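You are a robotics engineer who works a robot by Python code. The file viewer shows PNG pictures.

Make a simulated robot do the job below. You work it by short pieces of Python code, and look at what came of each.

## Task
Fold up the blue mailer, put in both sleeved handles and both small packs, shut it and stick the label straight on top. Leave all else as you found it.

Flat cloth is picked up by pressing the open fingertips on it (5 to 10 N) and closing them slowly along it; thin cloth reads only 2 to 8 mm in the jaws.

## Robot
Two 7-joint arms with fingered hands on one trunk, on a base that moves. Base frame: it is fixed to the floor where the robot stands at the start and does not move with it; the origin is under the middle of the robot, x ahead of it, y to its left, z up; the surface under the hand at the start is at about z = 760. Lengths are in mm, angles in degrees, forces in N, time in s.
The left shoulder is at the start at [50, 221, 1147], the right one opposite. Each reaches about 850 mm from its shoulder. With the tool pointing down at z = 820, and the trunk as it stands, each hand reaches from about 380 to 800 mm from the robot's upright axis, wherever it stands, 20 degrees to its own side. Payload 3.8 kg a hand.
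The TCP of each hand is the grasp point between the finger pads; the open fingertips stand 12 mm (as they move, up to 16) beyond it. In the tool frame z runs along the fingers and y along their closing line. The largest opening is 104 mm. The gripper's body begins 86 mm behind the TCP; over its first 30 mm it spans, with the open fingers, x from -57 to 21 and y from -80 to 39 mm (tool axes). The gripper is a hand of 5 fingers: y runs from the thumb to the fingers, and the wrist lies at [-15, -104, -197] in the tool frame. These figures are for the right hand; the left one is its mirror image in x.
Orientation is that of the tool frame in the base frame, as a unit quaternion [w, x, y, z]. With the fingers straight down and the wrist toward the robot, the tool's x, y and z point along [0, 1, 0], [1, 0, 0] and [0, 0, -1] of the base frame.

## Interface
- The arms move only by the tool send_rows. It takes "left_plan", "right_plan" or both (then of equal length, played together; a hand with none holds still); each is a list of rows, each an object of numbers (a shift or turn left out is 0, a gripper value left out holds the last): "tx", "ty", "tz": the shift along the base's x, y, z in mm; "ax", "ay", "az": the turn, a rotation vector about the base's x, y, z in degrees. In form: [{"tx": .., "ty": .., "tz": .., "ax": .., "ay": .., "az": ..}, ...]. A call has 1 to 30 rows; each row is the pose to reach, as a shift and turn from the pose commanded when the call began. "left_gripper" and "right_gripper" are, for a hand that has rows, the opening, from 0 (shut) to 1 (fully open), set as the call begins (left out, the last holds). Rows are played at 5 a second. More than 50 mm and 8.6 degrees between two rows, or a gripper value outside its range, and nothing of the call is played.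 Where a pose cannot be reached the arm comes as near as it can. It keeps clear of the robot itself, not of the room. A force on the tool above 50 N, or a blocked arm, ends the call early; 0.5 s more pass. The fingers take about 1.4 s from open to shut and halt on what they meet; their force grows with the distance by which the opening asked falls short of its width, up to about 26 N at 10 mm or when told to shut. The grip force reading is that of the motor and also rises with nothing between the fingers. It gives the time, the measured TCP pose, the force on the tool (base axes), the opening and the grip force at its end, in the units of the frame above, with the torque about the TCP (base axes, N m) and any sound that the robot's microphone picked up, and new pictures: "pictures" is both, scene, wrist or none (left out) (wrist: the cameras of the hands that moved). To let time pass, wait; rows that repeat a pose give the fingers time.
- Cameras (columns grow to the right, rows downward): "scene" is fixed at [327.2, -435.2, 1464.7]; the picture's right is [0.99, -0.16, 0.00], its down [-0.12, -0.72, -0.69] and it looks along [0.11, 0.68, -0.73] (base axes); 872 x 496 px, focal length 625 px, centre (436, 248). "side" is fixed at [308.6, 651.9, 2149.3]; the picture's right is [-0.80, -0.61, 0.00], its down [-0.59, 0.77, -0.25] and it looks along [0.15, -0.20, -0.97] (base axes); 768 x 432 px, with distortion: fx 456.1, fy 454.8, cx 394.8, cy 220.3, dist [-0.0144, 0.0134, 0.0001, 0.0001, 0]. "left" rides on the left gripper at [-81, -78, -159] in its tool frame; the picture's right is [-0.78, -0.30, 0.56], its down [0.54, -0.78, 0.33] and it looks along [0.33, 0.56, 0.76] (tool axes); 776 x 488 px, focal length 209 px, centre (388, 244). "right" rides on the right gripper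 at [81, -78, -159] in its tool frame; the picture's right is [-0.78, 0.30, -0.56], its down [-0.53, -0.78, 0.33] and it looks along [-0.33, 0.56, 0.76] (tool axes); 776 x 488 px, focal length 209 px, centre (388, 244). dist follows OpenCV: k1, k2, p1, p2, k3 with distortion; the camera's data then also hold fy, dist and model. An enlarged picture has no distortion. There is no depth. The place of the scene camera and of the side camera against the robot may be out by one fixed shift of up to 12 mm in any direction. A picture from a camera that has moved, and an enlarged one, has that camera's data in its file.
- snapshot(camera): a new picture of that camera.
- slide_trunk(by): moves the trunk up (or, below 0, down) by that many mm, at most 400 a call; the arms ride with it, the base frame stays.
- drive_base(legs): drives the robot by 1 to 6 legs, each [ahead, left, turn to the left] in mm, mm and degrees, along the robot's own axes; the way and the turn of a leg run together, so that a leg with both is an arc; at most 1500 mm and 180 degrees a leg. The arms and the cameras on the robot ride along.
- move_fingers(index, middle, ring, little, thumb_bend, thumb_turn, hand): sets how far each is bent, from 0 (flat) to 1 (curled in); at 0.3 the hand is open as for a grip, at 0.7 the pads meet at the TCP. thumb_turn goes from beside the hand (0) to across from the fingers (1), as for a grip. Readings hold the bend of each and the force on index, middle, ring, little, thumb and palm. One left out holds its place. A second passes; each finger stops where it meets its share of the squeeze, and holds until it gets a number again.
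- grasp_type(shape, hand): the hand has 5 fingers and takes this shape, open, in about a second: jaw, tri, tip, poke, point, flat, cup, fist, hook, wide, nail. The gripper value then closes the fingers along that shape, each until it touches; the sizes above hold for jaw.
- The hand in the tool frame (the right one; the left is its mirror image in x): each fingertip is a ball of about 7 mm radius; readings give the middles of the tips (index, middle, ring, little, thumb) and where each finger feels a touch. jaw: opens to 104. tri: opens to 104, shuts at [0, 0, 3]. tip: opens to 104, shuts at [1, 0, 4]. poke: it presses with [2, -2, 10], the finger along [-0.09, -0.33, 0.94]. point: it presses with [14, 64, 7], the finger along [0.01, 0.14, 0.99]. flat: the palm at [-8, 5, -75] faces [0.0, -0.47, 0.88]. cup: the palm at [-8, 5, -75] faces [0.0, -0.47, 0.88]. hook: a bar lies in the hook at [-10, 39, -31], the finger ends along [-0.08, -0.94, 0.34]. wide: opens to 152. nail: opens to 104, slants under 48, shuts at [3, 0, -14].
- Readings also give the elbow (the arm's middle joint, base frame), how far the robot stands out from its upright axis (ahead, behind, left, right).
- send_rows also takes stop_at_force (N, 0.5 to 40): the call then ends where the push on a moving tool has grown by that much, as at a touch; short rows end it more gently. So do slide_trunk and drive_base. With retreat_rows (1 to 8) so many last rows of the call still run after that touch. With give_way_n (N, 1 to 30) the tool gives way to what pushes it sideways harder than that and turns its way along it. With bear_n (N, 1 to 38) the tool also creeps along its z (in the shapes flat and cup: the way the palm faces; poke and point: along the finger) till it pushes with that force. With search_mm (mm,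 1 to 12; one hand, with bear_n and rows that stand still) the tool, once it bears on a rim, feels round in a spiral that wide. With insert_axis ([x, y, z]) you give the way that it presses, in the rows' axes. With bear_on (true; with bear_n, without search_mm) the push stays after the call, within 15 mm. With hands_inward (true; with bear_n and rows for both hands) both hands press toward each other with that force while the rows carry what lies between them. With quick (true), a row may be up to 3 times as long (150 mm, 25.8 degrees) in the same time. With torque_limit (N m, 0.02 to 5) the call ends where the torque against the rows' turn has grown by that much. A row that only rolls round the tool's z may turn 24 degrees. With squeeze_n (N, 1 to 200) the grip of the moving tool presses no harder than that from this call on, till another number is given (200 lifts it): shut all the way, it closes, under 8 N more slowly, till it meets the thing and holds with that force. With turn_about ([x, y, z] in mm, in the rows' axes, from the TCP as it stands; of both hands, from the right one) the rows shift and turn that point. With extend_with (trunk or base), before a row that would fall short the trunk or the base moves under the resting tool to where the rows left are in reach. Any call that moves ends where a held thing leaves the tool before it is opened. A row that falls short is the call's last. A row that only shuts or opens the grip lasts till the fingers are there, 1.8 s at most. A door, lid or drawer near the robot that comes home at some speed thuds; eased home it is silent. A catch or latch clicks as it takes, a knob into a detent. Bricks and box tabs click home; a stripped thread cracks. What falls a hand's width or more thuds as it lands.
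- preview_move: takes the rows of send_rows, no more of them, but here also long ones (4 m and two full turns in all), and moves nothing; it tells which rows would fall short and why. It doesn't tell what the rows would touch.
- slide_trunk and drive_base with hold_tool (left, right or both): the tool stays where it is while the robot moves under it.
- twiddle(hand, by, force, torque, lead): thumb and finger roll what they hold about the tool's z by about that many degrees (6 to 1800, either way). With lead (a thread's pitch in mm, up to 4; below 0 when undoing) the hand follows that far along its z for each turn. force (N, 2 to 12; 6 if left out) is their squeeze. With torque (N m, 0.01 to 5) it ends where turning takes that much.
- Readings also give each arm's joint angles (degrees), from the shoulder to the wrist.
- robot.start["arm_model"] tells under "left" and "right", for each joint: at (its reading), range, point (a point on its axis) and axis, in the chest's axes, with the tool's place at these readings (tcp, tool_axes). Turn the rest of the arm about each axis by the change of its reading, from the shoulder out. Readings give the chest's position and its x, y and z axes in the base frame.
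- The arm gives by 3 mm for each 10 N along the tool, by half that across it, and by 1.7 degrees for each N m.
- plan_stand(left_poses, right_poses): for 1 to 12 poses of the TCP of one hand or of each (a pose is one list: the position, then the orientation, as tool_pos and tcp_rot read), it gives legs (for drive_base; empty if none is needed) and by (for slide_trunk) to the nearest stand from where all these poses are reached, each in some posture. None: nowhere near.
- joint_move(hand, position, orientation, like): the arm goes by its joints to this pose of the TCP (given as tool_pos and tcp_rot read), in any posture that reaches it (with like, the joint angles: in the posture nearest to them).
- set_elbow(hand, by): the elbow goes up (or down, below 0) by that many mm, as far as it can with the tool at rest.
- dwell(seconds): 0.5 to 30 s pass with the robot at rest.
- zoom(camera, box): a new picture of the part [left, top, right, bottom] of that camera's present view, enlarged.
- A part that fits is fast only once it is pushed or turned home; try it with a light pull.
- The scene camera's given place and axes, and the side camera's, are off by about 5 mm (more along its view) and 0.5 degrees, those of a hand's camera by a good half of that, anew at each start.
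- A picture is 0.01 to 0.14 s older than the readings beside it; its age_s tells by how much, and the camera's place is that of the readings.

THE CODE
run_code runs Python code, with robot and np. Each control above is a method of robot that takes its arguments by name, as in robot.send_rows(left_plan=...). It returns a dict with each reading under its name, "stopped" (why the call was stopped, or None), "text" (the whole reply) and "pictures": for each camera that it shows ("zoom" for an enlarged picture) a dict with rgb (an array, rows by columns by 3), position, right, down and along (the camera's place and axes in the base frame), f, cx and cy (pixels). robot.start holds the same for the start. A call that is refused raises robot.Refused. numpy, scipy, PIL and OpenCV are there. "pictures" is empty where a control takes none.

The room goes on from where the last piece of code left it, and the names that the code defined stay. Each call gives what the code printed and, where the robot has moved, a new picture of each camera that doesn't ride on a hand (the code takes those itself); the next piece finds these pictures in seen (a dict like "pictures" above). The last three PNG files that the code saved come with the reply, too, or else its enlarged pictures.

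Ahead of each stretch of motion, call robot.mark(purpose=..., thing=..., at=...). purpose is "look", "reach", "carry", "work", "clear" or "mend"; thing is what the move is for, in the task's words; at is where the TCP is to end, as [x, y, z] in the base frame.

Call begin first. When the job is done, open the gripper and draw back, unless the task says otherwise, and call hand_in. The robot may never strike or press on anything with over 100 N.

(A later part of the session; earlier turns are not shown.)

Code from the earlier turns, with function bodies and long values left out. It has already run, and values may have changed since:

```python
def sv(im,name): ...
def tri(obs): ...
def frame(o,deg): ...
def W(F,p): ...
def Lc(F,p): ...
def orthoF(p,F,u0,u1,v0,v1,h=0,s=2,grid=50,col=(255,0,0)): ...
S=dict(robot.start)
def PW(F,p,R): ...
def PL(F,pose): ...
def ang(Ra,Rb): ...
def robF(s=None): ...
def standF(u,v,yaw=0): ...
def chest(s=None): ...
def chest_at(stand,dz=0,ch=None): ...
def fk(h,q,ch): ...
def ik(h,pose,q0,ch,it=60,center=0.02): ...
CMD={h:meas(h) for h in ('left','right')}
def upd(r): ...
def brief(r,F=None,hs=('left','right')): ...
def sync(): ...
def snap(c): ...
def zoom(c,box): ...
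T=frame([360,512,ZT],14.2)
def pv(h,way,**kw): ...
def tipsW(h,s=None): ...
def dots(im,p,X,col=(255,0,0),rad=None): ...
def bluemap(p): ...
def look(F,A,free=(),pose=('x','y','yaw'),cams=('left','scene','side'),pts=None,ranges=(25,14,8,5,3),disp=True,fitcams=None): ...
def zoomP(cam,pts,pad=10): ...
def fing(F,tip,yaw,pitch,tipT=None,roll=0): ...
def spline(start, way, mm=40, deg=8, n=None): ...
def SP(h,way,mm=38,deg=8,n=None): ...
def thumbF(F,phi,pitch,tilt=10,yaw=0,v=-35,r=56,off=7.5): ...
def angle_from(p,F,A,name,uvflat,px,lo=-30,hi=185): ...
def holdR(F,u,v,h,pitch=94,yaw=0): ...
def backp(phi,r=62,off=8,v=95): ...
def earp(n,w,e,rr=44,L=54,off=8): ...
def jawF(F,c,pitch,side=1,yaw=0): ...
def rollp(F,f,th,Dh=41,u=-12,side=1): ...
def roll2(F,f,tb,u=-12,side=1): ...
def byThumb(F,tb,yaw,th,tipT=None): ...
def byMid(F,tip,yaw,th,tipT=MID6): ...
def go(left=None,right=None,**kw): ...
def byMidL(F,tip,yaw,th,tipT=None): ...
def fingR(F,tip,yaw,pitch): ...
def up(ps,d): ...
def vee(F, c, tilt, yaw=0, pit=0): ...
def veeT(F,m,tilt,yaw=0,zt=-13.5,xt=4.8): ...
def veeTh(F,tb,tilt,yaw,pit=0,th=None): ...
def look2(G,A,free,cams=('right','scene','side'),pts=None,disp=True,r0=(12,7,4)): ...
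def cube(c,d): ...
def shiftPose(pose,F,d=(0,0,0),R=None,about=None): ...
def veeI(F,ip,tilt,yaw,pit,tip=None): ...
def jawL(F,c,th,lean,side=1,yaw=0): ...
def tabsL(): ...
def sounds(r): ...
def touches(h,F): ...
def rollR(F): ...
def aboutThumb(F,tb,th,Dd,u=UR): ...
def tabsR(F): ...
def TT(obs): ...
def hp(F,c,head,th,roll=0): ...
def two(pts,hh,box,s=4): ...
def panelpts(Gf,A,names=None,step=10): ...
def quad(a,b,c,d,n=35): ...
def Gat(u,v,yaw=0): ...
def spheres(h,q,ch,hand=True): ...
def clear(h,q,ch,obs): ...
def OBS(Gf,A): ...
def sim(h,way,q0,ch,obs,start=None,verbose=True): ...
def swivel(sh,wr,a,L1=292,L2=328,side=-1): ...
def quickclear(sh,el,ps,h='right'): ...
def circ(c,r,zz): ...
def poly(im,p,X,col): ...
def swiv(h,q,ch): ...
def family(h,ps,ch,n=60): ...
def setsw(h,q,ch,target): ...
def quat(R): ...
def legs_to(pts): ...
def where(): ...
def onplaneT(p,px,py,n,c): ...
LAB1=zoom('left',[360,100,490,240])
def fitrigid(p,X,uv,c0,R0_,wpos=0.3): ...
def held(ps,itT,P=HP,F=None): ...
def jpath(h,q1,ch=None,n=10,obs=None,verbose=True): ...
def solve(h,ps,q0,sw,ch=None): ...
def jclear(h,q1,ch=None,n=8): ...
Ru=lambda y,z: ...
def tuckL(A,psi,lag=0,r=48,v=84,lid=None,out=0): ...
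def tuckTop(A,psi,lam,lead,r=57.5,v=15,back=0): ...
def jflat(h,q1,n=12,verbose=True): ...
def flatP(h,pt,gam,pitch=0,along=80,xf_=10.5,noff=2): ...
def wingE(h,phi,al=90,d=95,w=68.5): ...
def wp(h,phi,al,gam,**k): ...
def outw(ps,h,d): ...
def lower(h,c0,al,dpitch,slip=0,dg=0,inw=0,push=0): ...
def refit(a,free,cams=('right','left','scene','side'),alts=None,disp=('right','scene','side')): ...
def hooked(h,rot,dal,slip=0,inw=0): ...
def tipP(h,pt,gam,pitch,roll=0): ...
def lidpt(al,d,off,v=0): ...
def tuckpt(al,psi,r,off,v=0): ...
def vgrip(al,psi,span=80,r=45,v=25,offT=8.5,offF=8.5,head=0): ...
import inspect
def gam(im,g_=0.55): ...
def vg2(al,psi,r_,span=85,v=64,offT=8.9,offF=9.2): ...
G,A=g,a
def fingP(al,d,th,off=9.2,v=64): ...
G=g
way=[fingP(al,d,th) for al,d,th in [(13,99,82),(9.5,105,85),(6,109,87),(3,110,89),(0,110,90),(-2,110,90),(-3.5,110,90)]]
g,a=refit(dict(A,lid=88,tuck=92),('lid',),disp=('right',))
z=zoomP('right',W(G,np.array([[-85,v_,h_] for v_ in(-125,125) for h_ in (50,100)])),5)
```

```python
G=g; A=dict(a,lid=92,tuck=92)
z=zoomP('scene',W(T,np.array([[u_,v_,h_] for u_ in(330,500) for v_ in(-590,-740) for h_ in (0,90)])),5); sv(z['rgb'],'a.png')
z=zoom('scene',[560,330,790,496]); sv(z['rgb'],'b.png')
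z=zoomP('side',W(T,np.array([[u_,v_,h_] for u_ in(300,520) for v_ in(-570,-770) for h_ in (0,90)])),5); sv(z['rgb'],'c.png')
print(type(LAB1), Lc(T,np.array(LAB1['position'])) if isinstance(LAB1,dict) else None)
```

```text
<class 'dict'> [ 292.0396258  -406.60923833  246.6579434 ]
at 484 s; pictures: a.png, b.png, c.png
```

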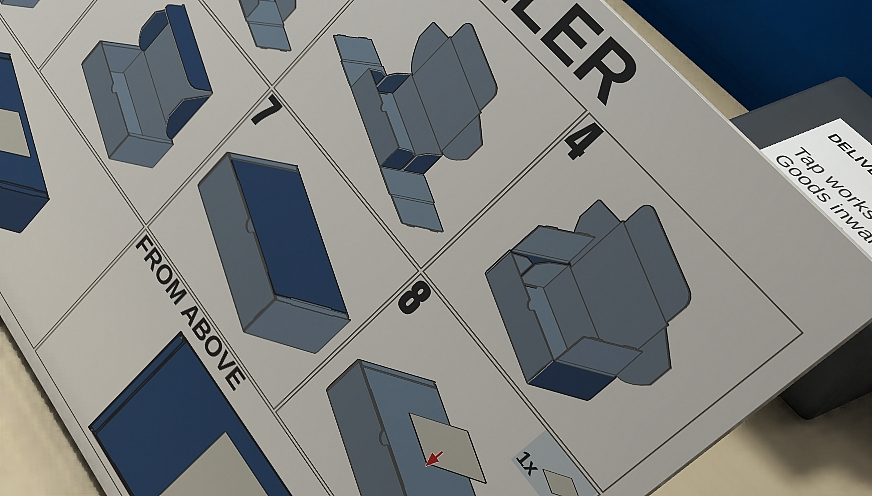

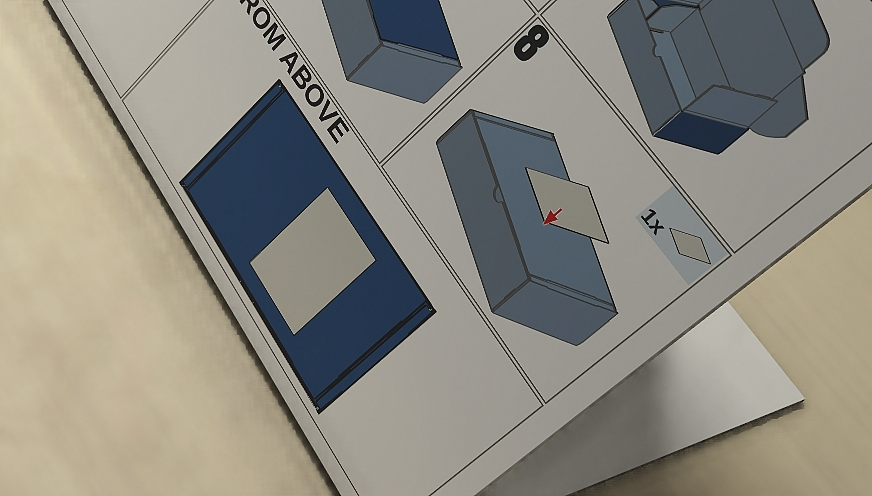

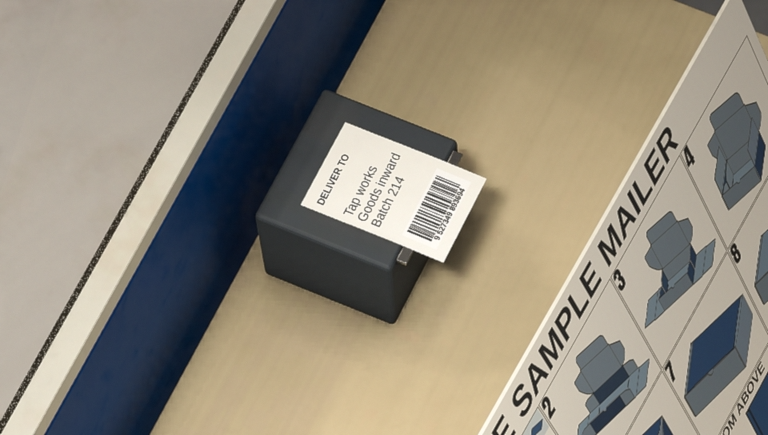

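```python
sv(LAB1['rgb'],'a.png'); sv(orthoF(LAB1,T,300,530,-770,-570,h=77,s=3),'b.png')
p=snap('side'); sv(orthoF(p,T,-500,560,-1300,300,h=0,s=0.6,grid=100),'c.png')
```

```text
at 484 s; pictures: a.png, b.png, c.png
```

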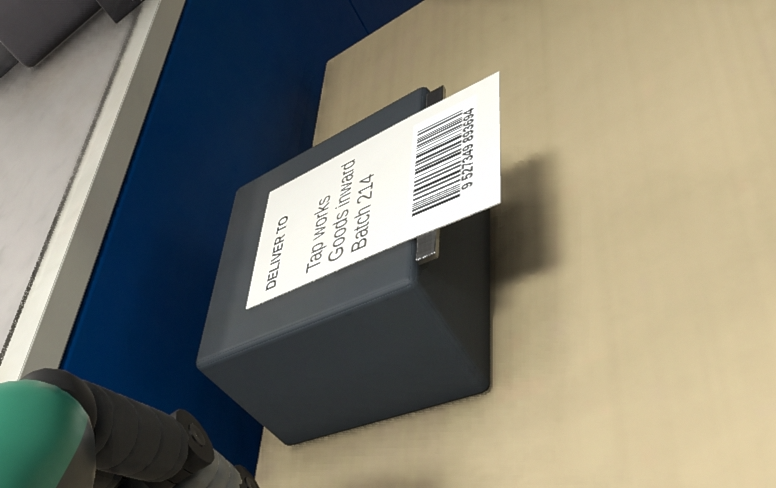

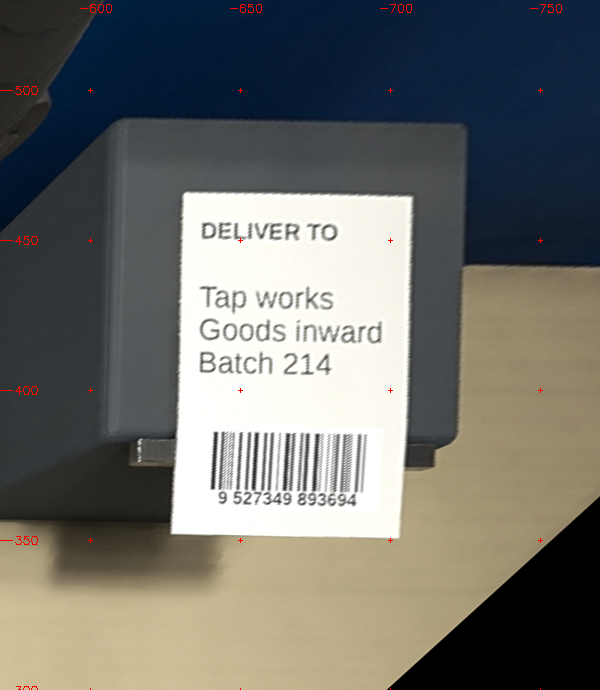

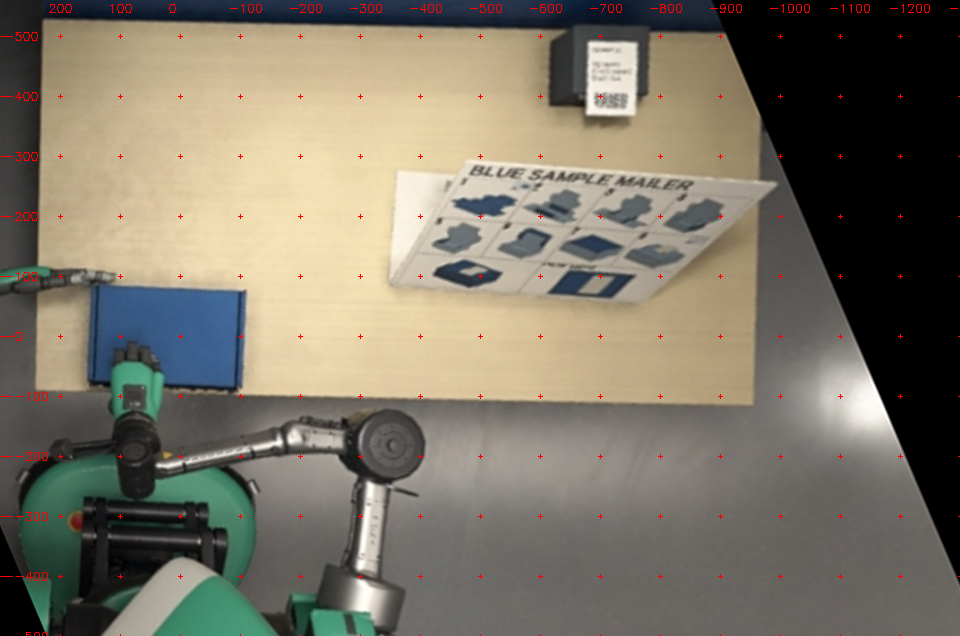

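```python
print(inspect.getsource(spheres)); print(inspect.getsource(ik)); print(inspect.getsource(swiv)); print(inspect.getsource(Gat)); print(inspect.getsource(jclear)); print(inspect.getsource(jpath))
where(); print(PL(robF(),chest())[0])
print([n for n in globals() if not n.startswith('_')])
```

```text
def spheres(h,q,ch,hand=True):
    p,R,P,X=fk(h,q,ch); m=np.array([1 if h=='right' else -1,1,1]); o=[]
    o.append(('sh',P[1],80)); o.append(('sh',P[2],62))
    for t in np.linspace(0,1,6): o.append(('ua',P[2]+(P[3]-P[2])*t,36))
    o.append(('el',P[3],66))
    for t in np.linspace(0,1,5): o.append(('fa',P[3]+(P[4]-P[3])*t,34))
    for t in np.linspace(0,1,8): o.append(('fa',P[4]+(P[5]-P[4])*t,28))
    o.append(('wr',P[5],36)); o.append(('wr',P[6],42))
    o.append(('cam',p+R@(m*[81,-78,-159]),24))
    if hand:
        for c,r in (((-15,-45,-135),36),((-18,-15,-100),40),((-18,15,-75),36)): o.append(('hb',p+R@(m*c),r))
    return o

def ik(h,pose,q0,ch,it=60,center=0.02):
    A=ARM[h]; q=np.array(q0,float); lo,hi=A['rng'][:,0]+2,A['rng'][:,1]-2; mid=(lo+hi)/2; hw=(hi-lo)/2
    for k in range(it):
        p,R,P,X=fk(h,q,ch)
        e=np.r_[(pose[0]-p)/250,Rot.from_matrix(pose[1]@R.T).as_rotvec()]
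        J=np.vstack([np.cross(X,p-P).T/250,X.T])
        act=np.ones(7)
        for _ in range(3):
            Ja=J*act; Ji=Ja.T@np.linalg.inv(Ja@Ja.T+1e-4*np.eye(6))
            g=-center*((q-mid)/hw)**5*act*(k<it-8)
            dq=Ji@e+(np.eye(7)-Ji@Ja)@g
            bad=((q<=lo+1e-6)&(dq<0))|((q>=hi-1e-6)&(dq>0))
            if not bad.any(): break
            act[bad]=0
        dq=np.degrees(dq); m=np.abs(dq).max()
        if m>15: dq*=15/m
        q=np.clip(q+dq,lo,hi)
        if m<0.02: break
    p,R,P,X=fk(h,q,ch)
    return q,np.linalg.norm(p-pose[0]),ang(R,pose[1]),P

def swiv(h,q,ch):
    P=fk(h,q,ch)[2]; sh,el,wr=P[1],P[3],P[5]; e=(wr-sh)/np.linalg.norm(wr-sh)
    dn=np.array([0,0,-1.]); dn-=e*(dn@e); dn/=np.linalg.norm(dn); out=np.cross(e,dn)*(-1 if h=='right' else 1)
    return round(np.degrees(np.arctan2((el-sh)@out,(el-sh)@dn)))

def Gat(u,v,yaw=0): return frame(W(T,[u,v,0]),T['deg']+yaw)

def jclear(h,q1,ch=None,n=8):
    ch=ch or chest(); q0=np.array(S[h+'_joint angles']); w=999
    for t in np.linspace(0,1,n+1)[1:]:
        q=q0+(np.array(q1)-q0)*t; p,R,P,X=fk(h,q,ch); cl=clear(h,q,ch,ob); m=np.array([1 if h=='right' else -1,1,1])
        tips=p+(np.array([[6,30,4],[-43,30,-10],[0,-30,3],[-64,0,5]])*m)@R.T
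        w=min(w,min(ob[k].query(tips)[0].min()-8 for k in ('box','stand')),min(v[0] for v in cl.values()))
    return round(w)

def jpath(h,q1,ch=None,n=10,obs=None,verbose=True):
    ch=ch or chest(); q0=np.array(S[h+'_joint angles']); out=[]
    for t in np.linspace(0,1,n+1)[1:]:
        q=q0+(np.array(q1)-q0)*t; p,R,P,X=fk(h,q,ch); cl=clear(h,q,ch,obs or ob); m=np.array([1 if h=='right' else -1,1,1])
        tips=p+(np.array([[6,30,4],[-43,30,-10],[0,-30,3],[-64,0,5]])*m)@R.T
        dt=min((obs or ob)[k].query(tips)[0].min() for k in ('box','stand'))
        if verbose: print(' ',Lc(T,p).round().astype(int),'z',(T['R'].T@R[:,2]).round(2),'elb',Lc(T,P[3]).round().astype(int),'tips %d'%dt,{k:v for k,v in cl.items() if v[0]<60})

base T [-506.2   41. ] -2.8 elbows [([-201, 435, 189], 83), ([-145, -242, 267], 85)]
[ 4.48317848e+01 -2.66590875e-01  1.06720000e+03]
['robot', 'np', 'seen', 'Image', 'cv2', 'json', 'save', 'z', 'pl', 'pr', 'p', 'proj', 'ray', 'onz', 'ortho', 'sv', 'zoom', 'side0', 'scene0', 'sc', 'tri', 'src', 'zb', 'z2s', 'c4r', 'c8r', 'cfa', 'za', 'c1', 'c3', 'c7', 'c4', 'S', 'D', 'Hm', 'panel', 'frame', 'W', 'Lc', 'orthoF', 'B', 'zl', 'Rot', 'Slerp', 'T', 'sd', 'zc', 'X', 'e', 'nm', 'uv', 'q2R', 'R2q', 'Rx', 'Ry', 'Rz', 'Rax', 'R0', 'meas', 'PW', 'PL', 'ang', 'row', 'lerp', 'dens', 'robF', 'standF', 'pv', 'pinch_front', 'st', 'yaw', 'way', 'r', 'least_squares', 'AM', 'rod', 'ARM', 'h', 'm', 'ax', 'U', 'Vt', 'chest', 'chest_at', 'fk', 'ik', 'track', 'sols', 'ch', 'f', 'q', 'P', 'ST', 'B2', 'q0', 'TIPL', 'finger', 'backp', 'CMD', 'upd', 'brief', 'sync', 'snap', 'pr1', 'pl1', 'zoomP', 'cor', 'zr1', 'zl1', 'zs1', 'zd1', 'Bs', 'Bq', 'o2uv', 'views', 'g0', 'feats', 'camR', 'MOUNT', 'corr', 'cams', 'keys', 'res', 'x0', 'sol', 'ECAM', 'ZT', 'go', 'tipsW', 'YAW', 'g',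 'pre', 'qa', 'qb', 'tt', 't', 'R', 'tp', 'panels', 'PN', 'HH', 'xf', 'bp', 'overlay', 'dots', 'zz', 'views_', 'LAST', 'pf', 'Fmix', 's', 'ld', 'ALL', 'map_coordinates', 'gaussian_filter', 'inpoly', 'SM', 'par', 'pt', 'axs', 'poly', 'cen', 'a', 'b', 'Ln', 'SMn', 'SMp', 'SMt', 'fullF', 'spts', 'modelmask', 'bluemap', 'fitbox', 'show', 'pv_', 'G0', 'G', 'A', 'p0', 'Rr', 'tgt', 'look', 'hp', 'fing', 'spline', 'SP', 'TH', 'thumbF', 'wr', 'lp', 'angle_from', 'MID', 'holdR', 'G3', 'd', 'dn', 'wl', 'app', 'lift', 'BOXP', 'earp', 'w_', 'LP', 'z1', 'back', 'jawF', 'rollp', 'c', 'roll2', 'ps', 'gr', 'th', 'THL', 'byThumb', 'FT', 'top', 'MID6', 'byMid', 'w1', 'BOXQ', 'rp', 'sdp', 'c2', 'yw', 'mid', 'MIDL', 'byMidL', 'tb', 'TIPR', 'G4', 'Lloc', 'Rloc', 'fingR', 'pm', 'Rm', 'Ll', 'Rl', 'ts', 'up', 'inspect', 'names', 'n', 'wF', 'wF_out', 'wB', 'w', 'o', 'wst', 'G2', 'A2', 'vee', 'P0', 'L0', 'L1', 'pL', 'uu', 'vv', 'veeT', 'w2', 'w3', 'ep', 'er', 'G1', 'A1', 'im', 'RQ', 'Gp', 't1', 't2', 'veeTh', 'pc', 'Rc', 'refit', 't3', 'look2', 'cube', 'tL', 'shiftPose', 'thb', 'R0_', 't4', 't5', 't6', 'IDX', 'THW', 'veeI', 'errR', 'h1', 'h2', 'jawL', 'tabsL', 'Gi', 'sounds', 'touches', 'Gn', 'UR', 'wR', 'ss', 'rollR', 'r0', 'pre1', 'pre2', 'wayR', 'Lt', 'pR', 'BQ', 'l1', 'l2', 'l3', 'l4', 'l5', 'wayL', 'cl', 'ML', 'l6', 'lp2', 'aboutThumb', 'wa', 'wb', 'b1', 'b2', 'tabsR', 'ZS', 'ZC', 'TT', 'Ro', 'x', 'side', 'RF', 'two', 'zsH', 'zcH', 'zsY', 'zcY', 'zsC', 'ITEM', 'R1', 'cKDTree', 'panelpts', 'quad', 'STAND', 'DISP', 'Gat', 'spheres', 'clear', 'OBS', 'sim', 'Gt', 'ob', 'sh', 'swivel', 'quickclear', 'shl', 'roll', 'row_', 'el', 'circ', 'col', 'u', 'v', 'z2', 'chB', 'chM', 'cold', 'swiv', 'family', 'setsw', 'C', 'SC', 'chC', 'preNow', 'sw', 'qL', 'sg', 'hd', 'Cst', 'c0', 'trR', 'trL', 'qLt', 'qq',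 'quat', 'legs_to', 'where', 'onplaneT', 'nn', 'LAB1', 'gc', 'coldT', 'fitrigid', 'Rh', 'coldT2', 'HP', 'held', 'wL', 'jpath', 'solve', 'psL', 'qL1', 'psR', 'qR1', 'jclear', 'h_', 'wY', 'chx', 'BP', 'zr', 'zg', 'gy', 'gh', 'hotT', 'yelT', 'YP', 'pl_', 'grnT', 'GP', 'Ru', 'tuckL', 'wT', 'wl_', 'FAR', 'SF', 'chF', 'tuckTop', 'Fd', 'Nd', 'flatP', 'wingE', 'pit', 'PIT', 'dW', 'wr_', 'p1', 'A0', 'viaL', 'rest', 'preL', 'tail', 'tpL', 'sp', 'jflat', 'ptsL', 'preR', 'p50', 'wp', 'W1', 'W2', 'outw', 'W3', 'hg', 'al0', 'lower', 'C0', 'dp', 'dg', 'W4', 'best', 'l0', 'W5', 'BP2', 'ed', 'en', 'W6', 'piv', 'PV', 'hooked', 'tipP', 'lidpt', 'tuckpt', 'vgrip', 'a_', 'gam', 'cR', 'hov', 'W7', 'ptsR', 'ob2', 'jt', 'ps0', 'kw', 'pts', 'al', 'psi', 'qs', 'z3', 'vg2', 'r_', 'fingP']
at 484 s; pictures: none, as the robot has not moved
```

```python
ob=OBS(G,A)
RF=robF(); RFt=frame(RF['o']+[0,0,762],RF['deg'])
ST1=standF(-310,-760,0); ST2=standF(-530,-60,0)
ch0=chest(); ch1=chest_at(ST1); ch2=chest_at(ST2)
def carry(ps,a,b): return PW(b,*PL(a,ps))
print('RIGHT retreat')
wR=[hp(G,[-80,60,130],4,86),hp(RFt,[400,-20,170],30,65),hp(RFt,[400,-90,190],55,42)]
qs=sim('right',wR,S['right_joint angles'],ch0,ob)
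print('at label')
w2=[hp(T,[230,-860,150],60,35),hp(T,[325,-770,100],65,26),hp(T,[362,-688,77],65,25),hp(T,[345,-690,130],65,20),hp(T,[310,-860,170],65,20),hp(T,[90,-880,190],65,25)]
qs2=sim('right',w2,qs[-1],ch1,ob)
print('at box')
w3=[hp(G,[-46,-20,160],67,27),hp(G,[-46,-20,104],67,28),hp(G,[-60,-60,130],67,35),hp(G,[-30,-20,130],45,70)]
qs3=sim('right',w3,qs2[-1],ch2,ob)
print('LEFT')
def palmP(h,F,pt,head,th,roll=0):
    s=1 if h=='right' else -1
    ps=hp(F,pt,head,th,roll); return (ps[0]-ps[1]@np.array([-s*10.5,107.5,-19.7]),ps[1])
wL=[tipP('left',[102,120,75],72,10),tipP('left',[76,142,125],60,15,30),palmP('left',G,[-20,130,150],-55,85),palmP('left',RFt,[380,130,160],-60,90)]
ql=sim('left',wL,S['left_joint angles'],ch0,ob)
print('pin'); ql2=sim('left',[palmP('left',G,[0,40,130],-60,90),palmP('left',G,[0,33,86],-60,90)],ql[-1],ch2,ob)
```

```text
RIGHT retreat
[110  16 -90 122  56 -96 100] err 0/0 elb [-149 -251  326] {}
[105  49 -82 142  46 -71  70] err 65/65 elb [-228 -394  302] {}
[ 148   98 -145  142  162  -12  -85] err 39/80 elb [-447 -475  262] {}
at label
[ 33  60 -27 115 142 -25 -78] err 0/52 elb [ -150 -1227   153] {}
[ 41  17 -19  80 118 -48 -85] err 0/0 elb [  -74 -1056    56] {'table': (-10, 'el')}
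[ 49   1 -17  61 112 -50 -94] err 0/0 elb [ -38 -975   70] {'stand': (58, 'cam'), 'disp': (21, 'hb'), 'table': (-10, 'el')}
[ 45   1 -15  72 111 -49 -89] err 0/0 elb [ -52 -977   59] {'stand': (60, 'cam'), 'disp': (46, 'hb'), 'table': (-7, 'el')}
[ 38  14   1  87 112 -62 -75] err 0/0 elb [  -86 -1053    48] {'table': (-19, 'el')}
[ -2  16  19 137 111 -64 -59] err 0/0 elb [ -279 -1071    21] {'table': (-41, 'el')}
at box
[ 19  12 -21 122  81 -40 -52] err 0/0 elb [-393 -331   11] {'box': (67, 'wr')}
[ 16  13 -22 116  90 -38 -66] err 0/0 elb [-412 -337    9] {'box': (20, 'hb'), 'table': (68, 'wr')}
[ 17  23 -19 126  81 -40 -46] err 0/0 elb [-404 -388   25] {'box': (40, 'hb')}
[ 46  12 -39 123  24 -80  14] err 0/0 elb [-273 -323   62] {'box': (69, 'hb')}
LEFT
[ 79  53 -81  64 -16  84 168] err 0/0 elb [-221  465  216] {'box': (67, 'hb'), 'table': (50, 'hb')}
[ 97  75 -94  96 -27  60 161] err 0/0 elb [-296  526  280] {'table': (66, 'hb')}
[ 99  95 -82 135 -75  51 160] err 0/0 elb [-397  551  299] {}
[ 136  104 -109  142  -68   71  158] err 35/35 elb [-432  549  264] {}
pin
[110  80 -94 119 -72  57 152] err 0/0 elb [-366  443  301] {}
[101  79 -92 119 -76  52 152] err 0/0 elb [-362  442  290] {'box': (28, 'hb')}
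at 484 s; pictures: none, as the robot has not moved
```

```python
def fam(h,ps,q0,ch,sws=(30,45,60,75,90,105)):
    for sw in sws:
        q=solve(h,ps,q0,sw,ch); p,R,P,X=fk(h,q,ch)
        print(sw,swiv(h,q,ch),q.round().astype(int),'err %.0f'%(np.linalg.norm(p-ps[0])+3*ang(R,ps[1])),'elb',Lc(T,P[3]).round().astype(int),{k:v for k,v in clear(h,q,ch,ob).items() if v[0]<60})
print('pinch'); fam('right',w2[2],qs2[2],ch1)
print('place'); fam('right',w3[1],qs3[1],ch2)
for c in ([430,-60,170],[450,-120,170],[480,-60,150]):
    print('travel',c); fam('right',hp(RFt,c,60,35),qs2[1],ch0,(45,60,75,90))
```

```text
pinch
30 29 [  53   10  -33   61  133  -43 -101] err 0 elb [  -26 -1013    83] {'stand': (58, 'cam'), 'disp': (21, 'hb'), 'table': (17, 'el')}
45 44 [  58   16  -47   61  152  -38 -110] err 0 elb [  -13 -1039   102] {'stand': (58, 'cam'), 'disp': (21, 'hb'), 'table': (30, 'wr')}
60 51 [  61   18  -53   61  162  -37 -114] err 0 elb [   -7 -1049   112] {'stand': (58, 'cam'), 'disp': (21, 'hb'), 'table': (30, 'wr')}
75 51 [  61   18  -53   61  162  -37 -114] err 0 elb [   -7 -1049   112] {'stand': (58, 'cam'), 'disp': (21, 'hb'), 'table': (30, 'wr')}
90 51 [  61   18  -53   61  162  -37 -114] err 0 elb [   -7 -1049   112] {'stand': (58, 'cam'), 'disp': (21, 'hb'), 'table': (30, 'wr')}
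105 51 [  61   18  -53   61  162  -37 -114] err 0 elb [   -7 -1049   112] {'stand': (58, 'cam'), 'disp': (21, 'hb'), 'table': (30, 'wr')}
place
30 30 [ 22  25 -31 116 101 -25 -68] err 0 elb [-384 -392   31] {'box': (20, 'hb')}
45 44 [ 31  35 -42 116 119 -15 -79] err 0 elb [-354 -434   62] {'box': (20, 'hb')}
60 56 [  41   42  -54  116  162   -9 -115] err 0 elb [-327 -460   95] {'box': (20, 'hb')}
75 56 [  41   42  -54  116  162   -9 -115] err 0 elb [-327 -460   95] {'box': (20, 'hb')}
90 56 [  41   42  -54  116  162   -9 -115] err 0 elb [-327 -460   95] {'box': (20, 'hb')}
105 56 [  41   42  -54  116  162   -9 -115] err 0 elb [-327 -460   95] {'box': (20, 'hb')}
travel [430, -60, 170]
45 45 [  3  42  -1 140  97 -33 -44] err 0 elb [-457 -380   78] {}
60 59 [  4  57  -4 140 109 -21 -51] err 0 elb [-446 -426  130] {}
75 74 [  8  70 -11 140 142 -10 -78] err 0 elb [-429 -457  188] {}
90 78 [ 11  74 -15 140 162  -8 -98] err 9 elb [-423 -463  206] {}
travel [450, -120, 170]
45 46 [  1  42  11 133 112 -42 -55] err 0 elb [-465 -381   80] {}
60 59 [ -3  54   9 133 126 -32 -64] err 0 elb [-465 -423  127] {}
75 74 [ -7  69   9 133 153 -23 -86] err 0 elb [-457 -457  190] {}
90 79 [ -9  73   9 133 162 -22 -96] err 10 elb [-452 -464  210] {}
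travel [480, -60, 150]
45 45 [ 13  42  -9 129 101 -33 -50] err 0 elb [-417 -376   74] {}
60 59 [ 18  55 -17 129 117 -21 -59] err 0 elb [-405 -420  123] {}
75 74 [ 30  67 -32 129 153 -12 -90] err 0 elb [-388 -450  179] {}
90 76 [ 32  69 -36 129 162 -12 -97] err 0 elb [-385 -453  188] {}
at 484 s; pictures: none, as the robot has not moved
```

```python
ST1=standF(-320,-840,0); ch1=chest_at(ST1)
wR=[hp(G,[-72,62,125],2,88),hp(G,[-35,10,160],22,68),hp(RFt,[500,-60,165],55,36)]
qs=sim('right',wR,S['right_joint angles'],ch0,ob)
w2=[hp(T,[260,-840,125],60,30),hp(T,[327,-750,95],60,25),hp(T,[362,-688,77],60,25),hp(T,[345,-690,130],60,20),hp(T,[300,-850,160],60,20),hp(T,[180,-900,165],60,25)]
qs2=sim('right',w2,qs[-1],ch1,ob)
wL=[tipP('left',[100,112,72],74,10),tipP('left',[85,160,135],66,17,30),palmP('left',G,[-20,220,190],-68,88),palmP('left',RFt,[375,245,215],-72,90)]
ql=sim('left',wL,S['left_joint angles'],ch0,ob)
for b in [(-450,-400),(-450,-790),(-320,-840)]:
    c=chest_at(standF(*b,0))
    for h,q in (('left',ql[-1]),('right',qs[-1])):
        p,R=fk(h,q,c)[:2]; tips=p+np.array(S[h+'_fingertips'])@R.T
        print(b,h,{k:v for k,v in clear(h,q,c,ob).items() if v[0]<120},'tips',ob['stand'].query(tips)[0].min().round())
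sR=spline(CMD['right'],wR,35,7); sL=spline(CMD['left'],wL,35,7); print(len(sR),len(sL))
pv('right',sR); pv('left',sL)
```

```text
[106  15 -87 119  55 -99  98] err 0/0 elb [-147 -247  307] {}
[109  40 -92 136  35 -76  84] err 0/0 elb [-198 -359  314] {}
[ 41  70 -42 130 -33   4 100] err 0/0 elb [-372 -454  198] {}
[ 47  43 -46 104 -34  17  89] err 0/0 elb [  -96 -1246   115] {'table': (49, 'el')}
[ 51  18 -45  77 -35  25  75] err 0/0 elb [  -48 -1129    81] {'table': (15, 'el')}
[ 58   3 -44  56 -33  30  66] err 0/0 elb [  -19 -1054    98] {'stand': (52, 'cam'), 'disp': (23, 'hb'), 'table': (20, 'el')}
[ 56   6 -44  67 -30  25  67] err 0/0 elb [  -26 -1073    91] {'stand': (45, 'cam'), 'disp': (48, 'hb'), 'table': (25, 'el')}
[ 47  35 -39  93 -23  27  76] err 0/0 elb [  -81 -1214    98] {'stand': (58, 'cam'), 'table': (21, 'el')}
[ 24  57 -26 123 -17  19  75] err 0/0 elb [ -180 -1299   133] {'table': (36, 'el')}
[ 79  51 -81  62 -17  86 168] err 0/0 elb [-214  457  212] {'box': (60, 'hb'), 'table': (47, 'hb')}
[ 98  69 -91  85 -29  73 160] err 0/0 elb [-271  514  280] {}
[104  94 -78 113 -56  74 130] err 0/0 elb [-390  550  301] {}
[100 112 -68 125 -48  82 124] err 0/0 elb [-483  542  314] {}
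(-450, -400) left {} tips 316.0
(-450, -400) right {'stand': (105, 'hb')} tips 86.0
(-450, -790) left {} tips 215.0
(-450, -790) right {} tips 102.0
(-320, -840) left {} tips 98.0
(-320, -840) right {} tips 105.0
12 17
every row is in reach
every row is in reach
at 484 s; pictures: scene, side
```

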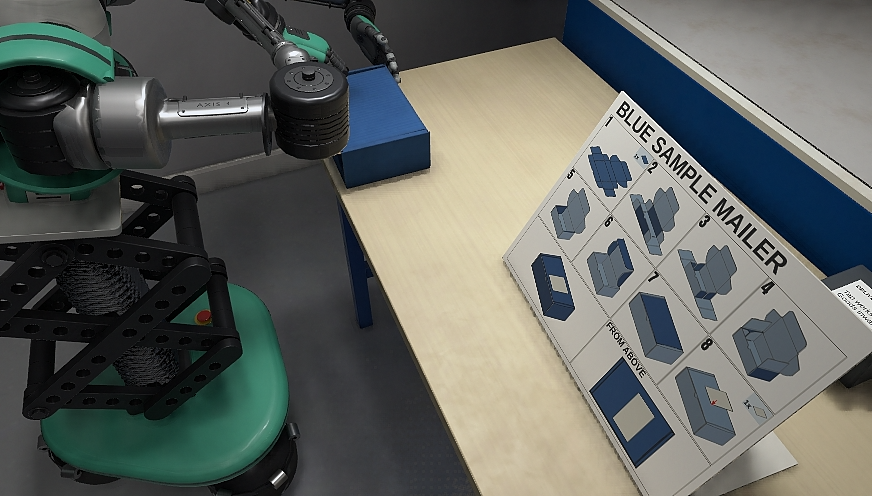

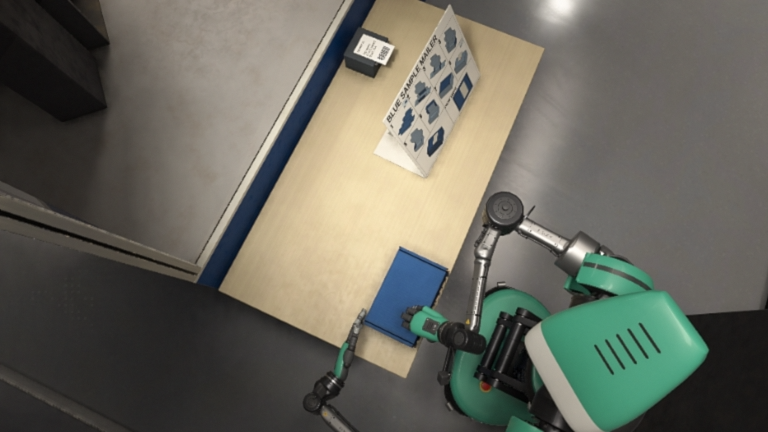

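```python
robot.mark(purpose='clear',thing='blue mailer',at=wR[-1][0].tolist())
sR=spline(CMD['right'],wR,35,7,n=17)
r=go(left=sL,right=sR,F=T); where()
g,a=refit(dict(A,lid=90,tuck=90),('lid',),cams=('right','left','scene','side'),disp=('side',))
z=zoomP('scene',W(G,np.array([[u_,v_,h_] for u_ in(-90,90) for v_ in(-125,125) for h_ in (0,100)])),5); sv(gam(z['rgb']),'b.png')
z=zoomP('left',W(G,np.array([[u_,v_,h_] for u_ in(-90,90) for v_ in(-125,125) for h_ in (0,100)])),5); sv(gam(z['rgb']),'c.png')
```

```text
t 487.6 stopped: None
  left p [-157.7  368.7  194.7] err 0.8 0.3 F [ 0.3 -0.3 -0.9] w 95.8 ff [0.1, 0.0, 0.0, 0.1, 0.0, 0.1] q [89, 115, -60, 126, -44, 79, 121]
  right p [ -7.7 -41.6 164.1] err 2.8 0.4 F [ 0.6  0.  -0.3] w 67.1 ff [0.0, 0.1, 0.0, 0.0, 0.0, 0.0] q [44, 70, -44, 130, -31, 3, 100]
  * left joints allow a turn about the tool's z of : [60.0, -50.0]
  * right joints allow a turn about the tool's z of : [50.0, -260.0]
base T [-506.2   40.9] -2.8 elbows [([-491, 536, 334], 90), ([-368, -455, 200], 78)]
fit T [-0.2 29.6  0. ] yaw -2.6 {'lid': -999.0} n 744 med 0.83 inl 0.62
at 488 s; pictures: scene, side, a.png, b.png, c.png
```

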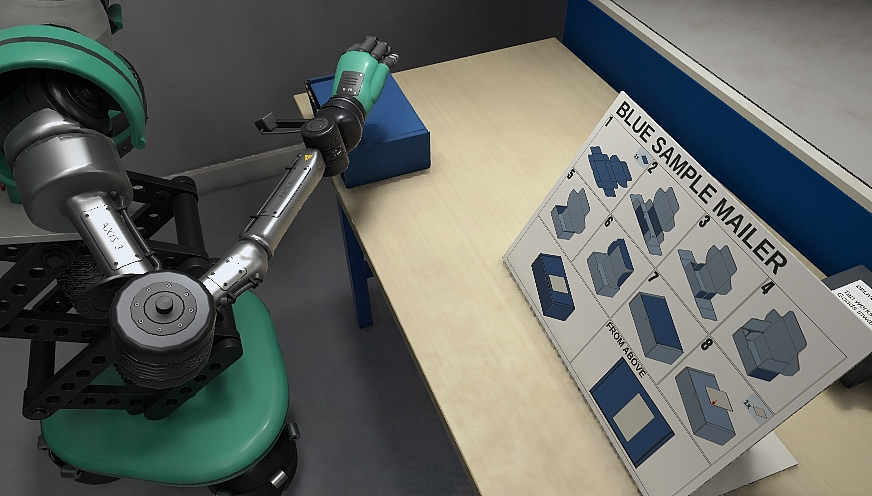

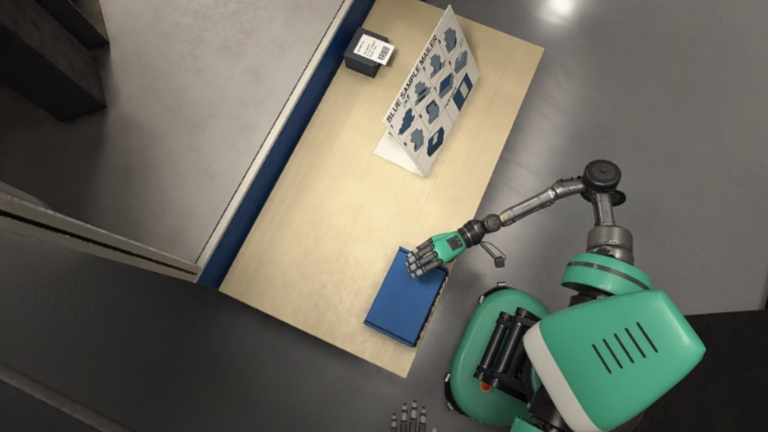

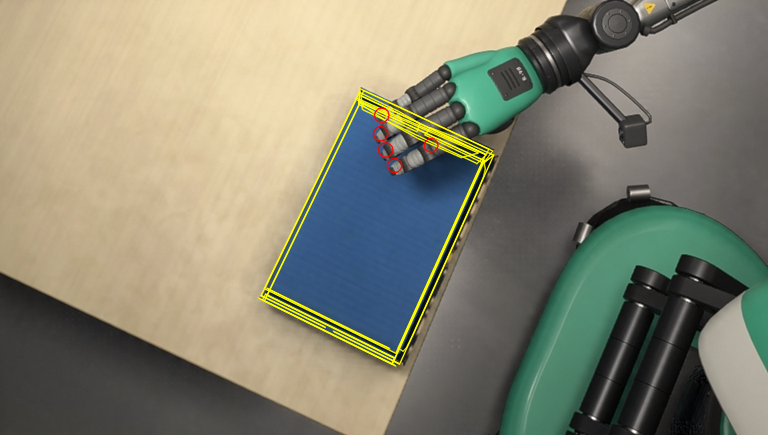

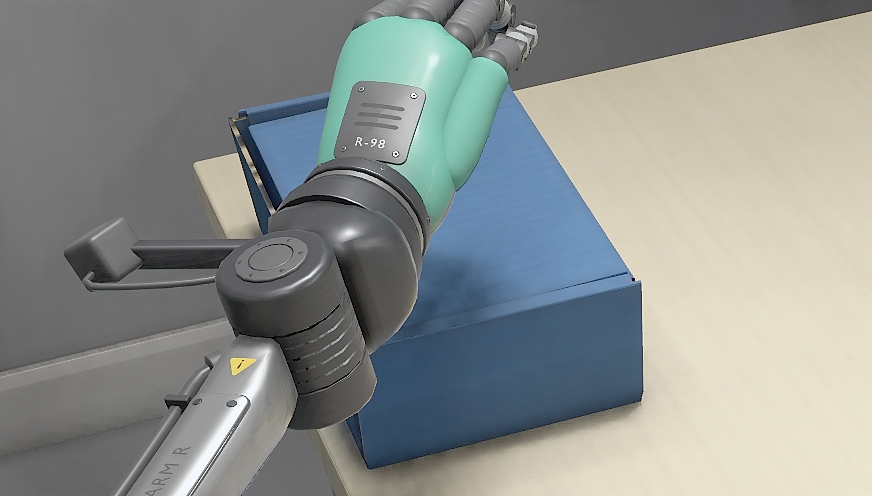

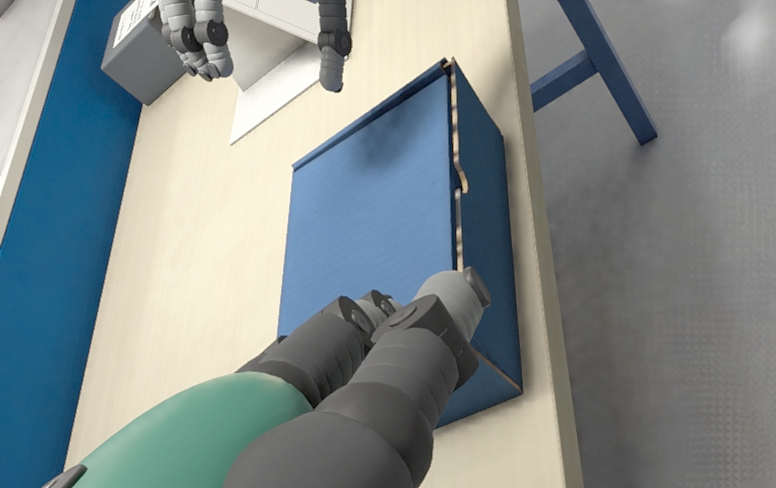

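```python
G=g
robot.mark(purpose='reach',thing='label',at=W(T,[362,-688,77]).tolist())
legs=legs_to([(-455,-790,0),(-330,-835,0)]); print(np.round(legs,1))
r=upd(robot.drive_base(legs=legs)); sync(); brief(r); where()
pR=snap('right'); sv(pR['rgb'],'a.png')
z=zoomP('right',W(T,np.array([[u_,v_,h_] for u_ in(330,500) for v_ in(-590,-740) for h_ in (0,90)])),5); sv(z['rgb'],'b.png')
```

```text
[[  71.5 -829.5    2.8]
 [ 125.   -45.     0. ]]
t 497.3 stopped: stopped in leg 2: the robot was blocked (the scanner: something stands in the base's way); the commanded pose is now the measured one
  left p [ -18.3 -443.6  194.8] err 0.0 0.0 F [-0.   0.3  0.5] w 95.8 ff [0.1, 0.0, 0.0, 0.0, 0.0, 0.0] q [89, 115, -60, 126, -44, 79, 121]
  right p [ 156.8 -844.1  164.9] err 0.0 0.0 F [-0.4  0.4  0.6] w 67.1 ff [0.0, 0.0, 0.0, 0.0, 0.1, 0.0] q [44, 70, -44, 130, -31, 3, 100]
  * stops so far : 1
  * stopped in leg 2 : the robot was blocked (the scanner: something stands in the base's way); the commanded pose is now the measured one
base T [-341.6 -794.6] 1.5 elbows [([-360, -299, 334], 90), ([-174, -1281, 202], 78)]
at 497 s; pictures: scene, side, a.png, b.png
```

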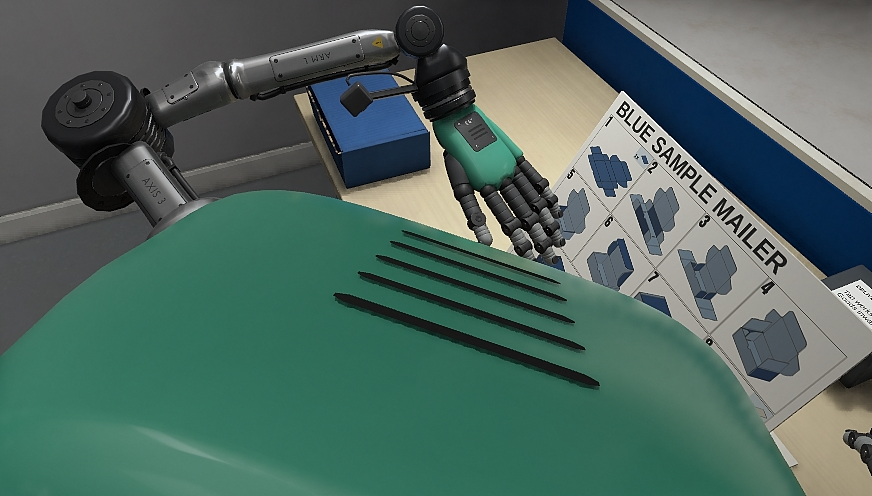

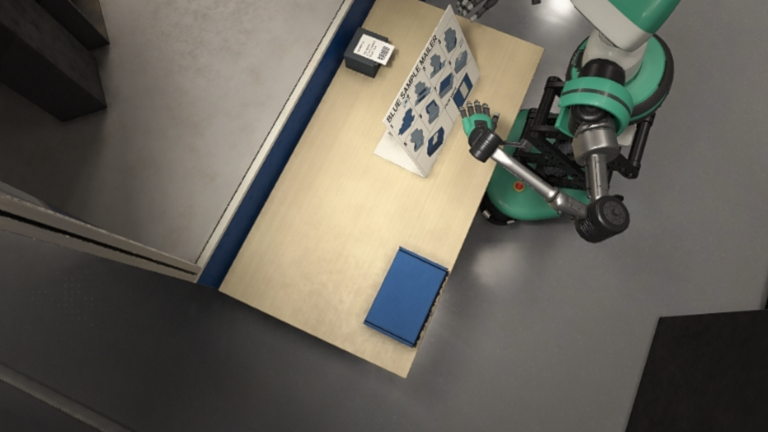

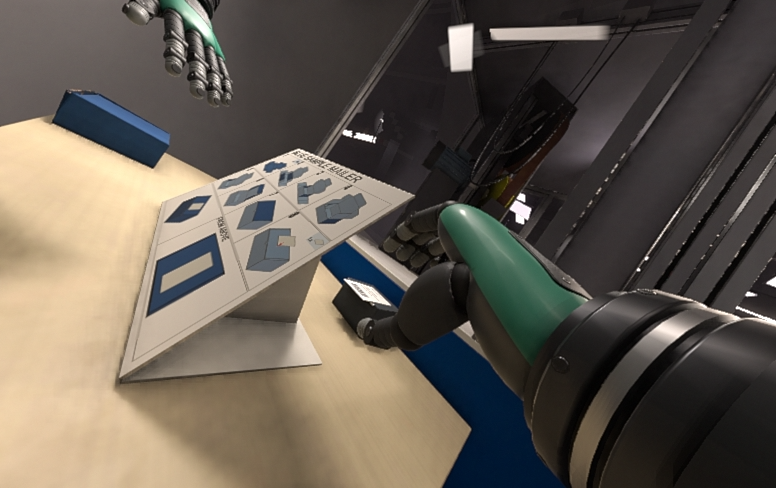

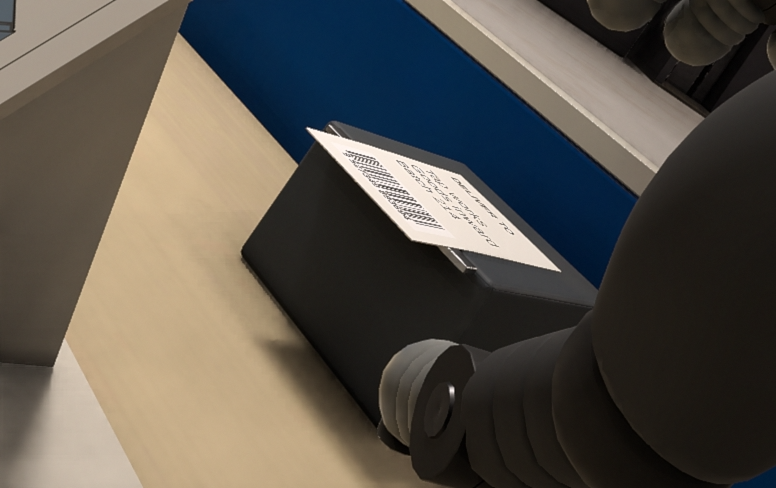

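```python
LC=np.array([[351,-627,77],[351,-703,77],[464.5,-707,77],[466,-631,77.]])
zR=zoomP('right',W(T,LC),3); zS=zoomP('side',W(T,LC),8)
im=zR['rgb'].copy(); dots(im,zR,W(T,LC),rad=4); sv(im,'a.png')
im=zS['rgb'].copy(); dots(im,zS,W(T,LC),rad=4); sv(im,'b.png')
```

```text
at 497 s; pictures: a.png, b.png
```

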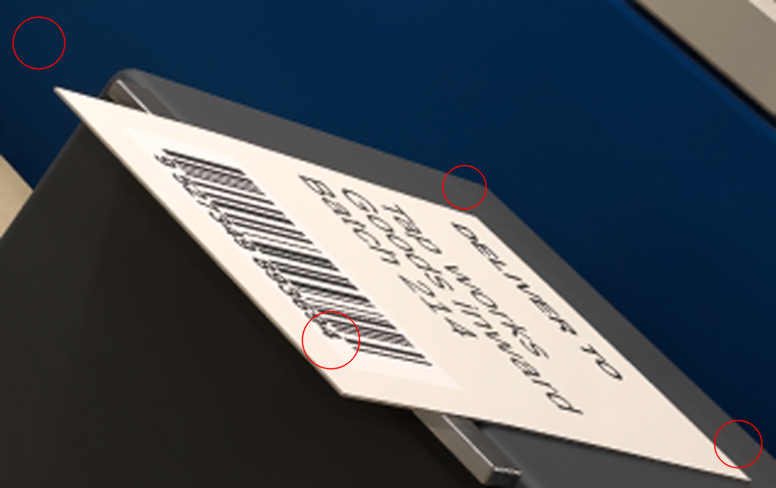

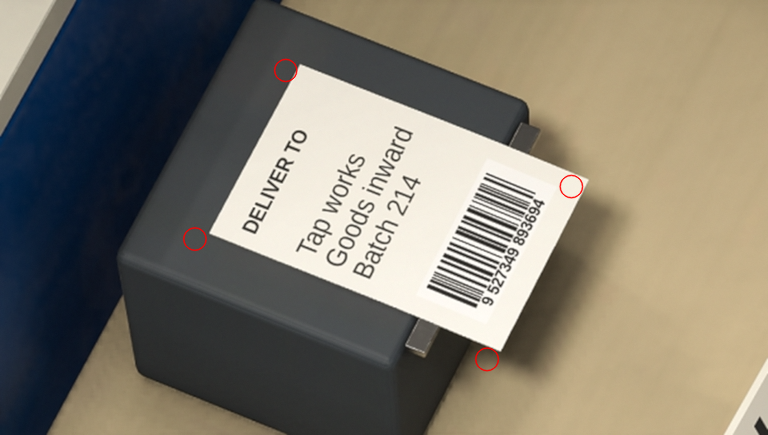

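```python
uR=[(54,88),(342,395),(751,480),(474,214)]; uS=[(500,351),(589,180),(299,64),(209,234)]; uL=[(500,204),(499,72),(270,191),(247,308)]
for nm,vs in (('R+S',[(zR,uR),(zS,uS)]),('R+L',[(zR,uR),(LAB1,uL)]),('L+S',[(zS,uS),(LAB1,uL)]),('all',[(zR,uR),(zS,uS),(LAB1,uL)])):
    X=[tri([(p,u[i]) for p,u in vs]) for i in range(4)]
    P=Lc(T,np.array([x[0] for x in X])); print(nm,P.round(1).tolist(),[x[1] for x in X][1],np.linalg.norm(P-np.roll(P,1,0),axis=1).round(1))
LX=np.array([[-57,38,0],[-57,-38,0],[57,-38,0],[57,38,0.]])
c,Rl_,e=fitrigid(zR,LX,np.array(uR,float),W(T,[408,-668,75]),T['R'],0.02); print(Lc(T,c+LX@Rl_.T).round(1),e)
print(Lc(T,np.array(zR['position'])))
```

```text
R+S [[349.8, -634.8, 73.6], [347.8, -711.1, 73.3], [462.3, -713.5, 74.4], [463.5, -637.0, 74.7]] [0.6, 0.6] [113.8  76.3 114.6  76.5]
R+L [[353.8, -632.2, 72.7], [351.8, -709.3, 72.7], [466.3, -712.0, 74.1], [467.5, -635.1, 74.3]] [0.3, 0.3] [113.8  77.1 114.5  76.9]
L+S [[352.9, -637.3, 68.4], [350.4, -712.5, 70.7], [463.5, -711.1, 75.9], [463.7, -633.5, 77.0]] [2.3, 2.3] [111.2  75.3 113.2  77.6]
all [[351.8, -633.7, 72.8], [349.8, -710.5, 72.7], [464.3, -712.6, 74.4], [465.3, -635.8, 74.6]] [0.4, 2.4, 2.3] [113.6  76.8 114.5  76.8]
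[[ 350.2 -635.2   74. ]
 [ 348.8 -711.2   73.5]
 [ 462.8 -713.4   74.5]
 [ 464.2 -637.4   75. ]] 0.737922325115278
[  -4.50453132 -941.68530953  194.33159002]
at 497 s; pictures: none, as the robot has not moved
```

```python
ob=OBS(G,A); ch1=chest()
PIN=np.array([361,-695,74.])
pre=hp(T,[329,-752,84],60,25)
wR=[hp(T,[255,-838,125],59,30),pre]
sR=spline(CMD['right'],wR,35,7)
qs=sim('right',sR+[hp(T,PIN,60,25)],S['right_joint angles'],ch1,ob)
tipsO=np.array([[6,59,3],[-11,59,4],[-28,60,0],[-43,57,-19],[0,-60,2],[6,65,-40],[20,30,-80]])
for ps in [CMD['right']]+sR: print(ob['stand'].query(ps[0]+tipsO@ps[1].T)[0].min().round(),end=' ')
pv('right',sR+[hp(T,PIN,60,25)])
```

```text
[ 42  63 -40 121 -31  10  96] err 0/0 elb [ -161 -1264   170] {}
[ 43  56 -40 113 -31  16  92] err 0/0 elb [ -145 -1243   144] {}
[ 44  49 -40 104 -31  21  89] err 0/0 elb [ -129 -1219   124] {'table': (58, 'el')}
[ 46  43 -40  97 -31  25  85] err 0/0 elb [ -114 -1196   109] {'table': (43, 'el')}
[ 48  37 -41  89 -31  27  82] err 0/0 elb [  -97 -1169    98] {'table': (32, 'el')}
[ 50  29 -41  81 -31  29  78] err 0/0 elb [  -79 -1136    90] {'table': (24, 'el')}
[ 52  22 -42  73 -31  32  74] err 0/0 elb [  -64 -1099    85] {'table': (19, 'el')}
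[ 59   9 -43  55 -31  34  68] err 0/0 elb [  -33 -1036   100] {'stand': (52, 'cam'), 'disp': (24, 'hb'), 'table': (24, 'el')}
37.0 55.0 78.0 92.0 99.0 83.0 73.0 76.0 every row is in reach
at 497 s; pictures: scene, side
```

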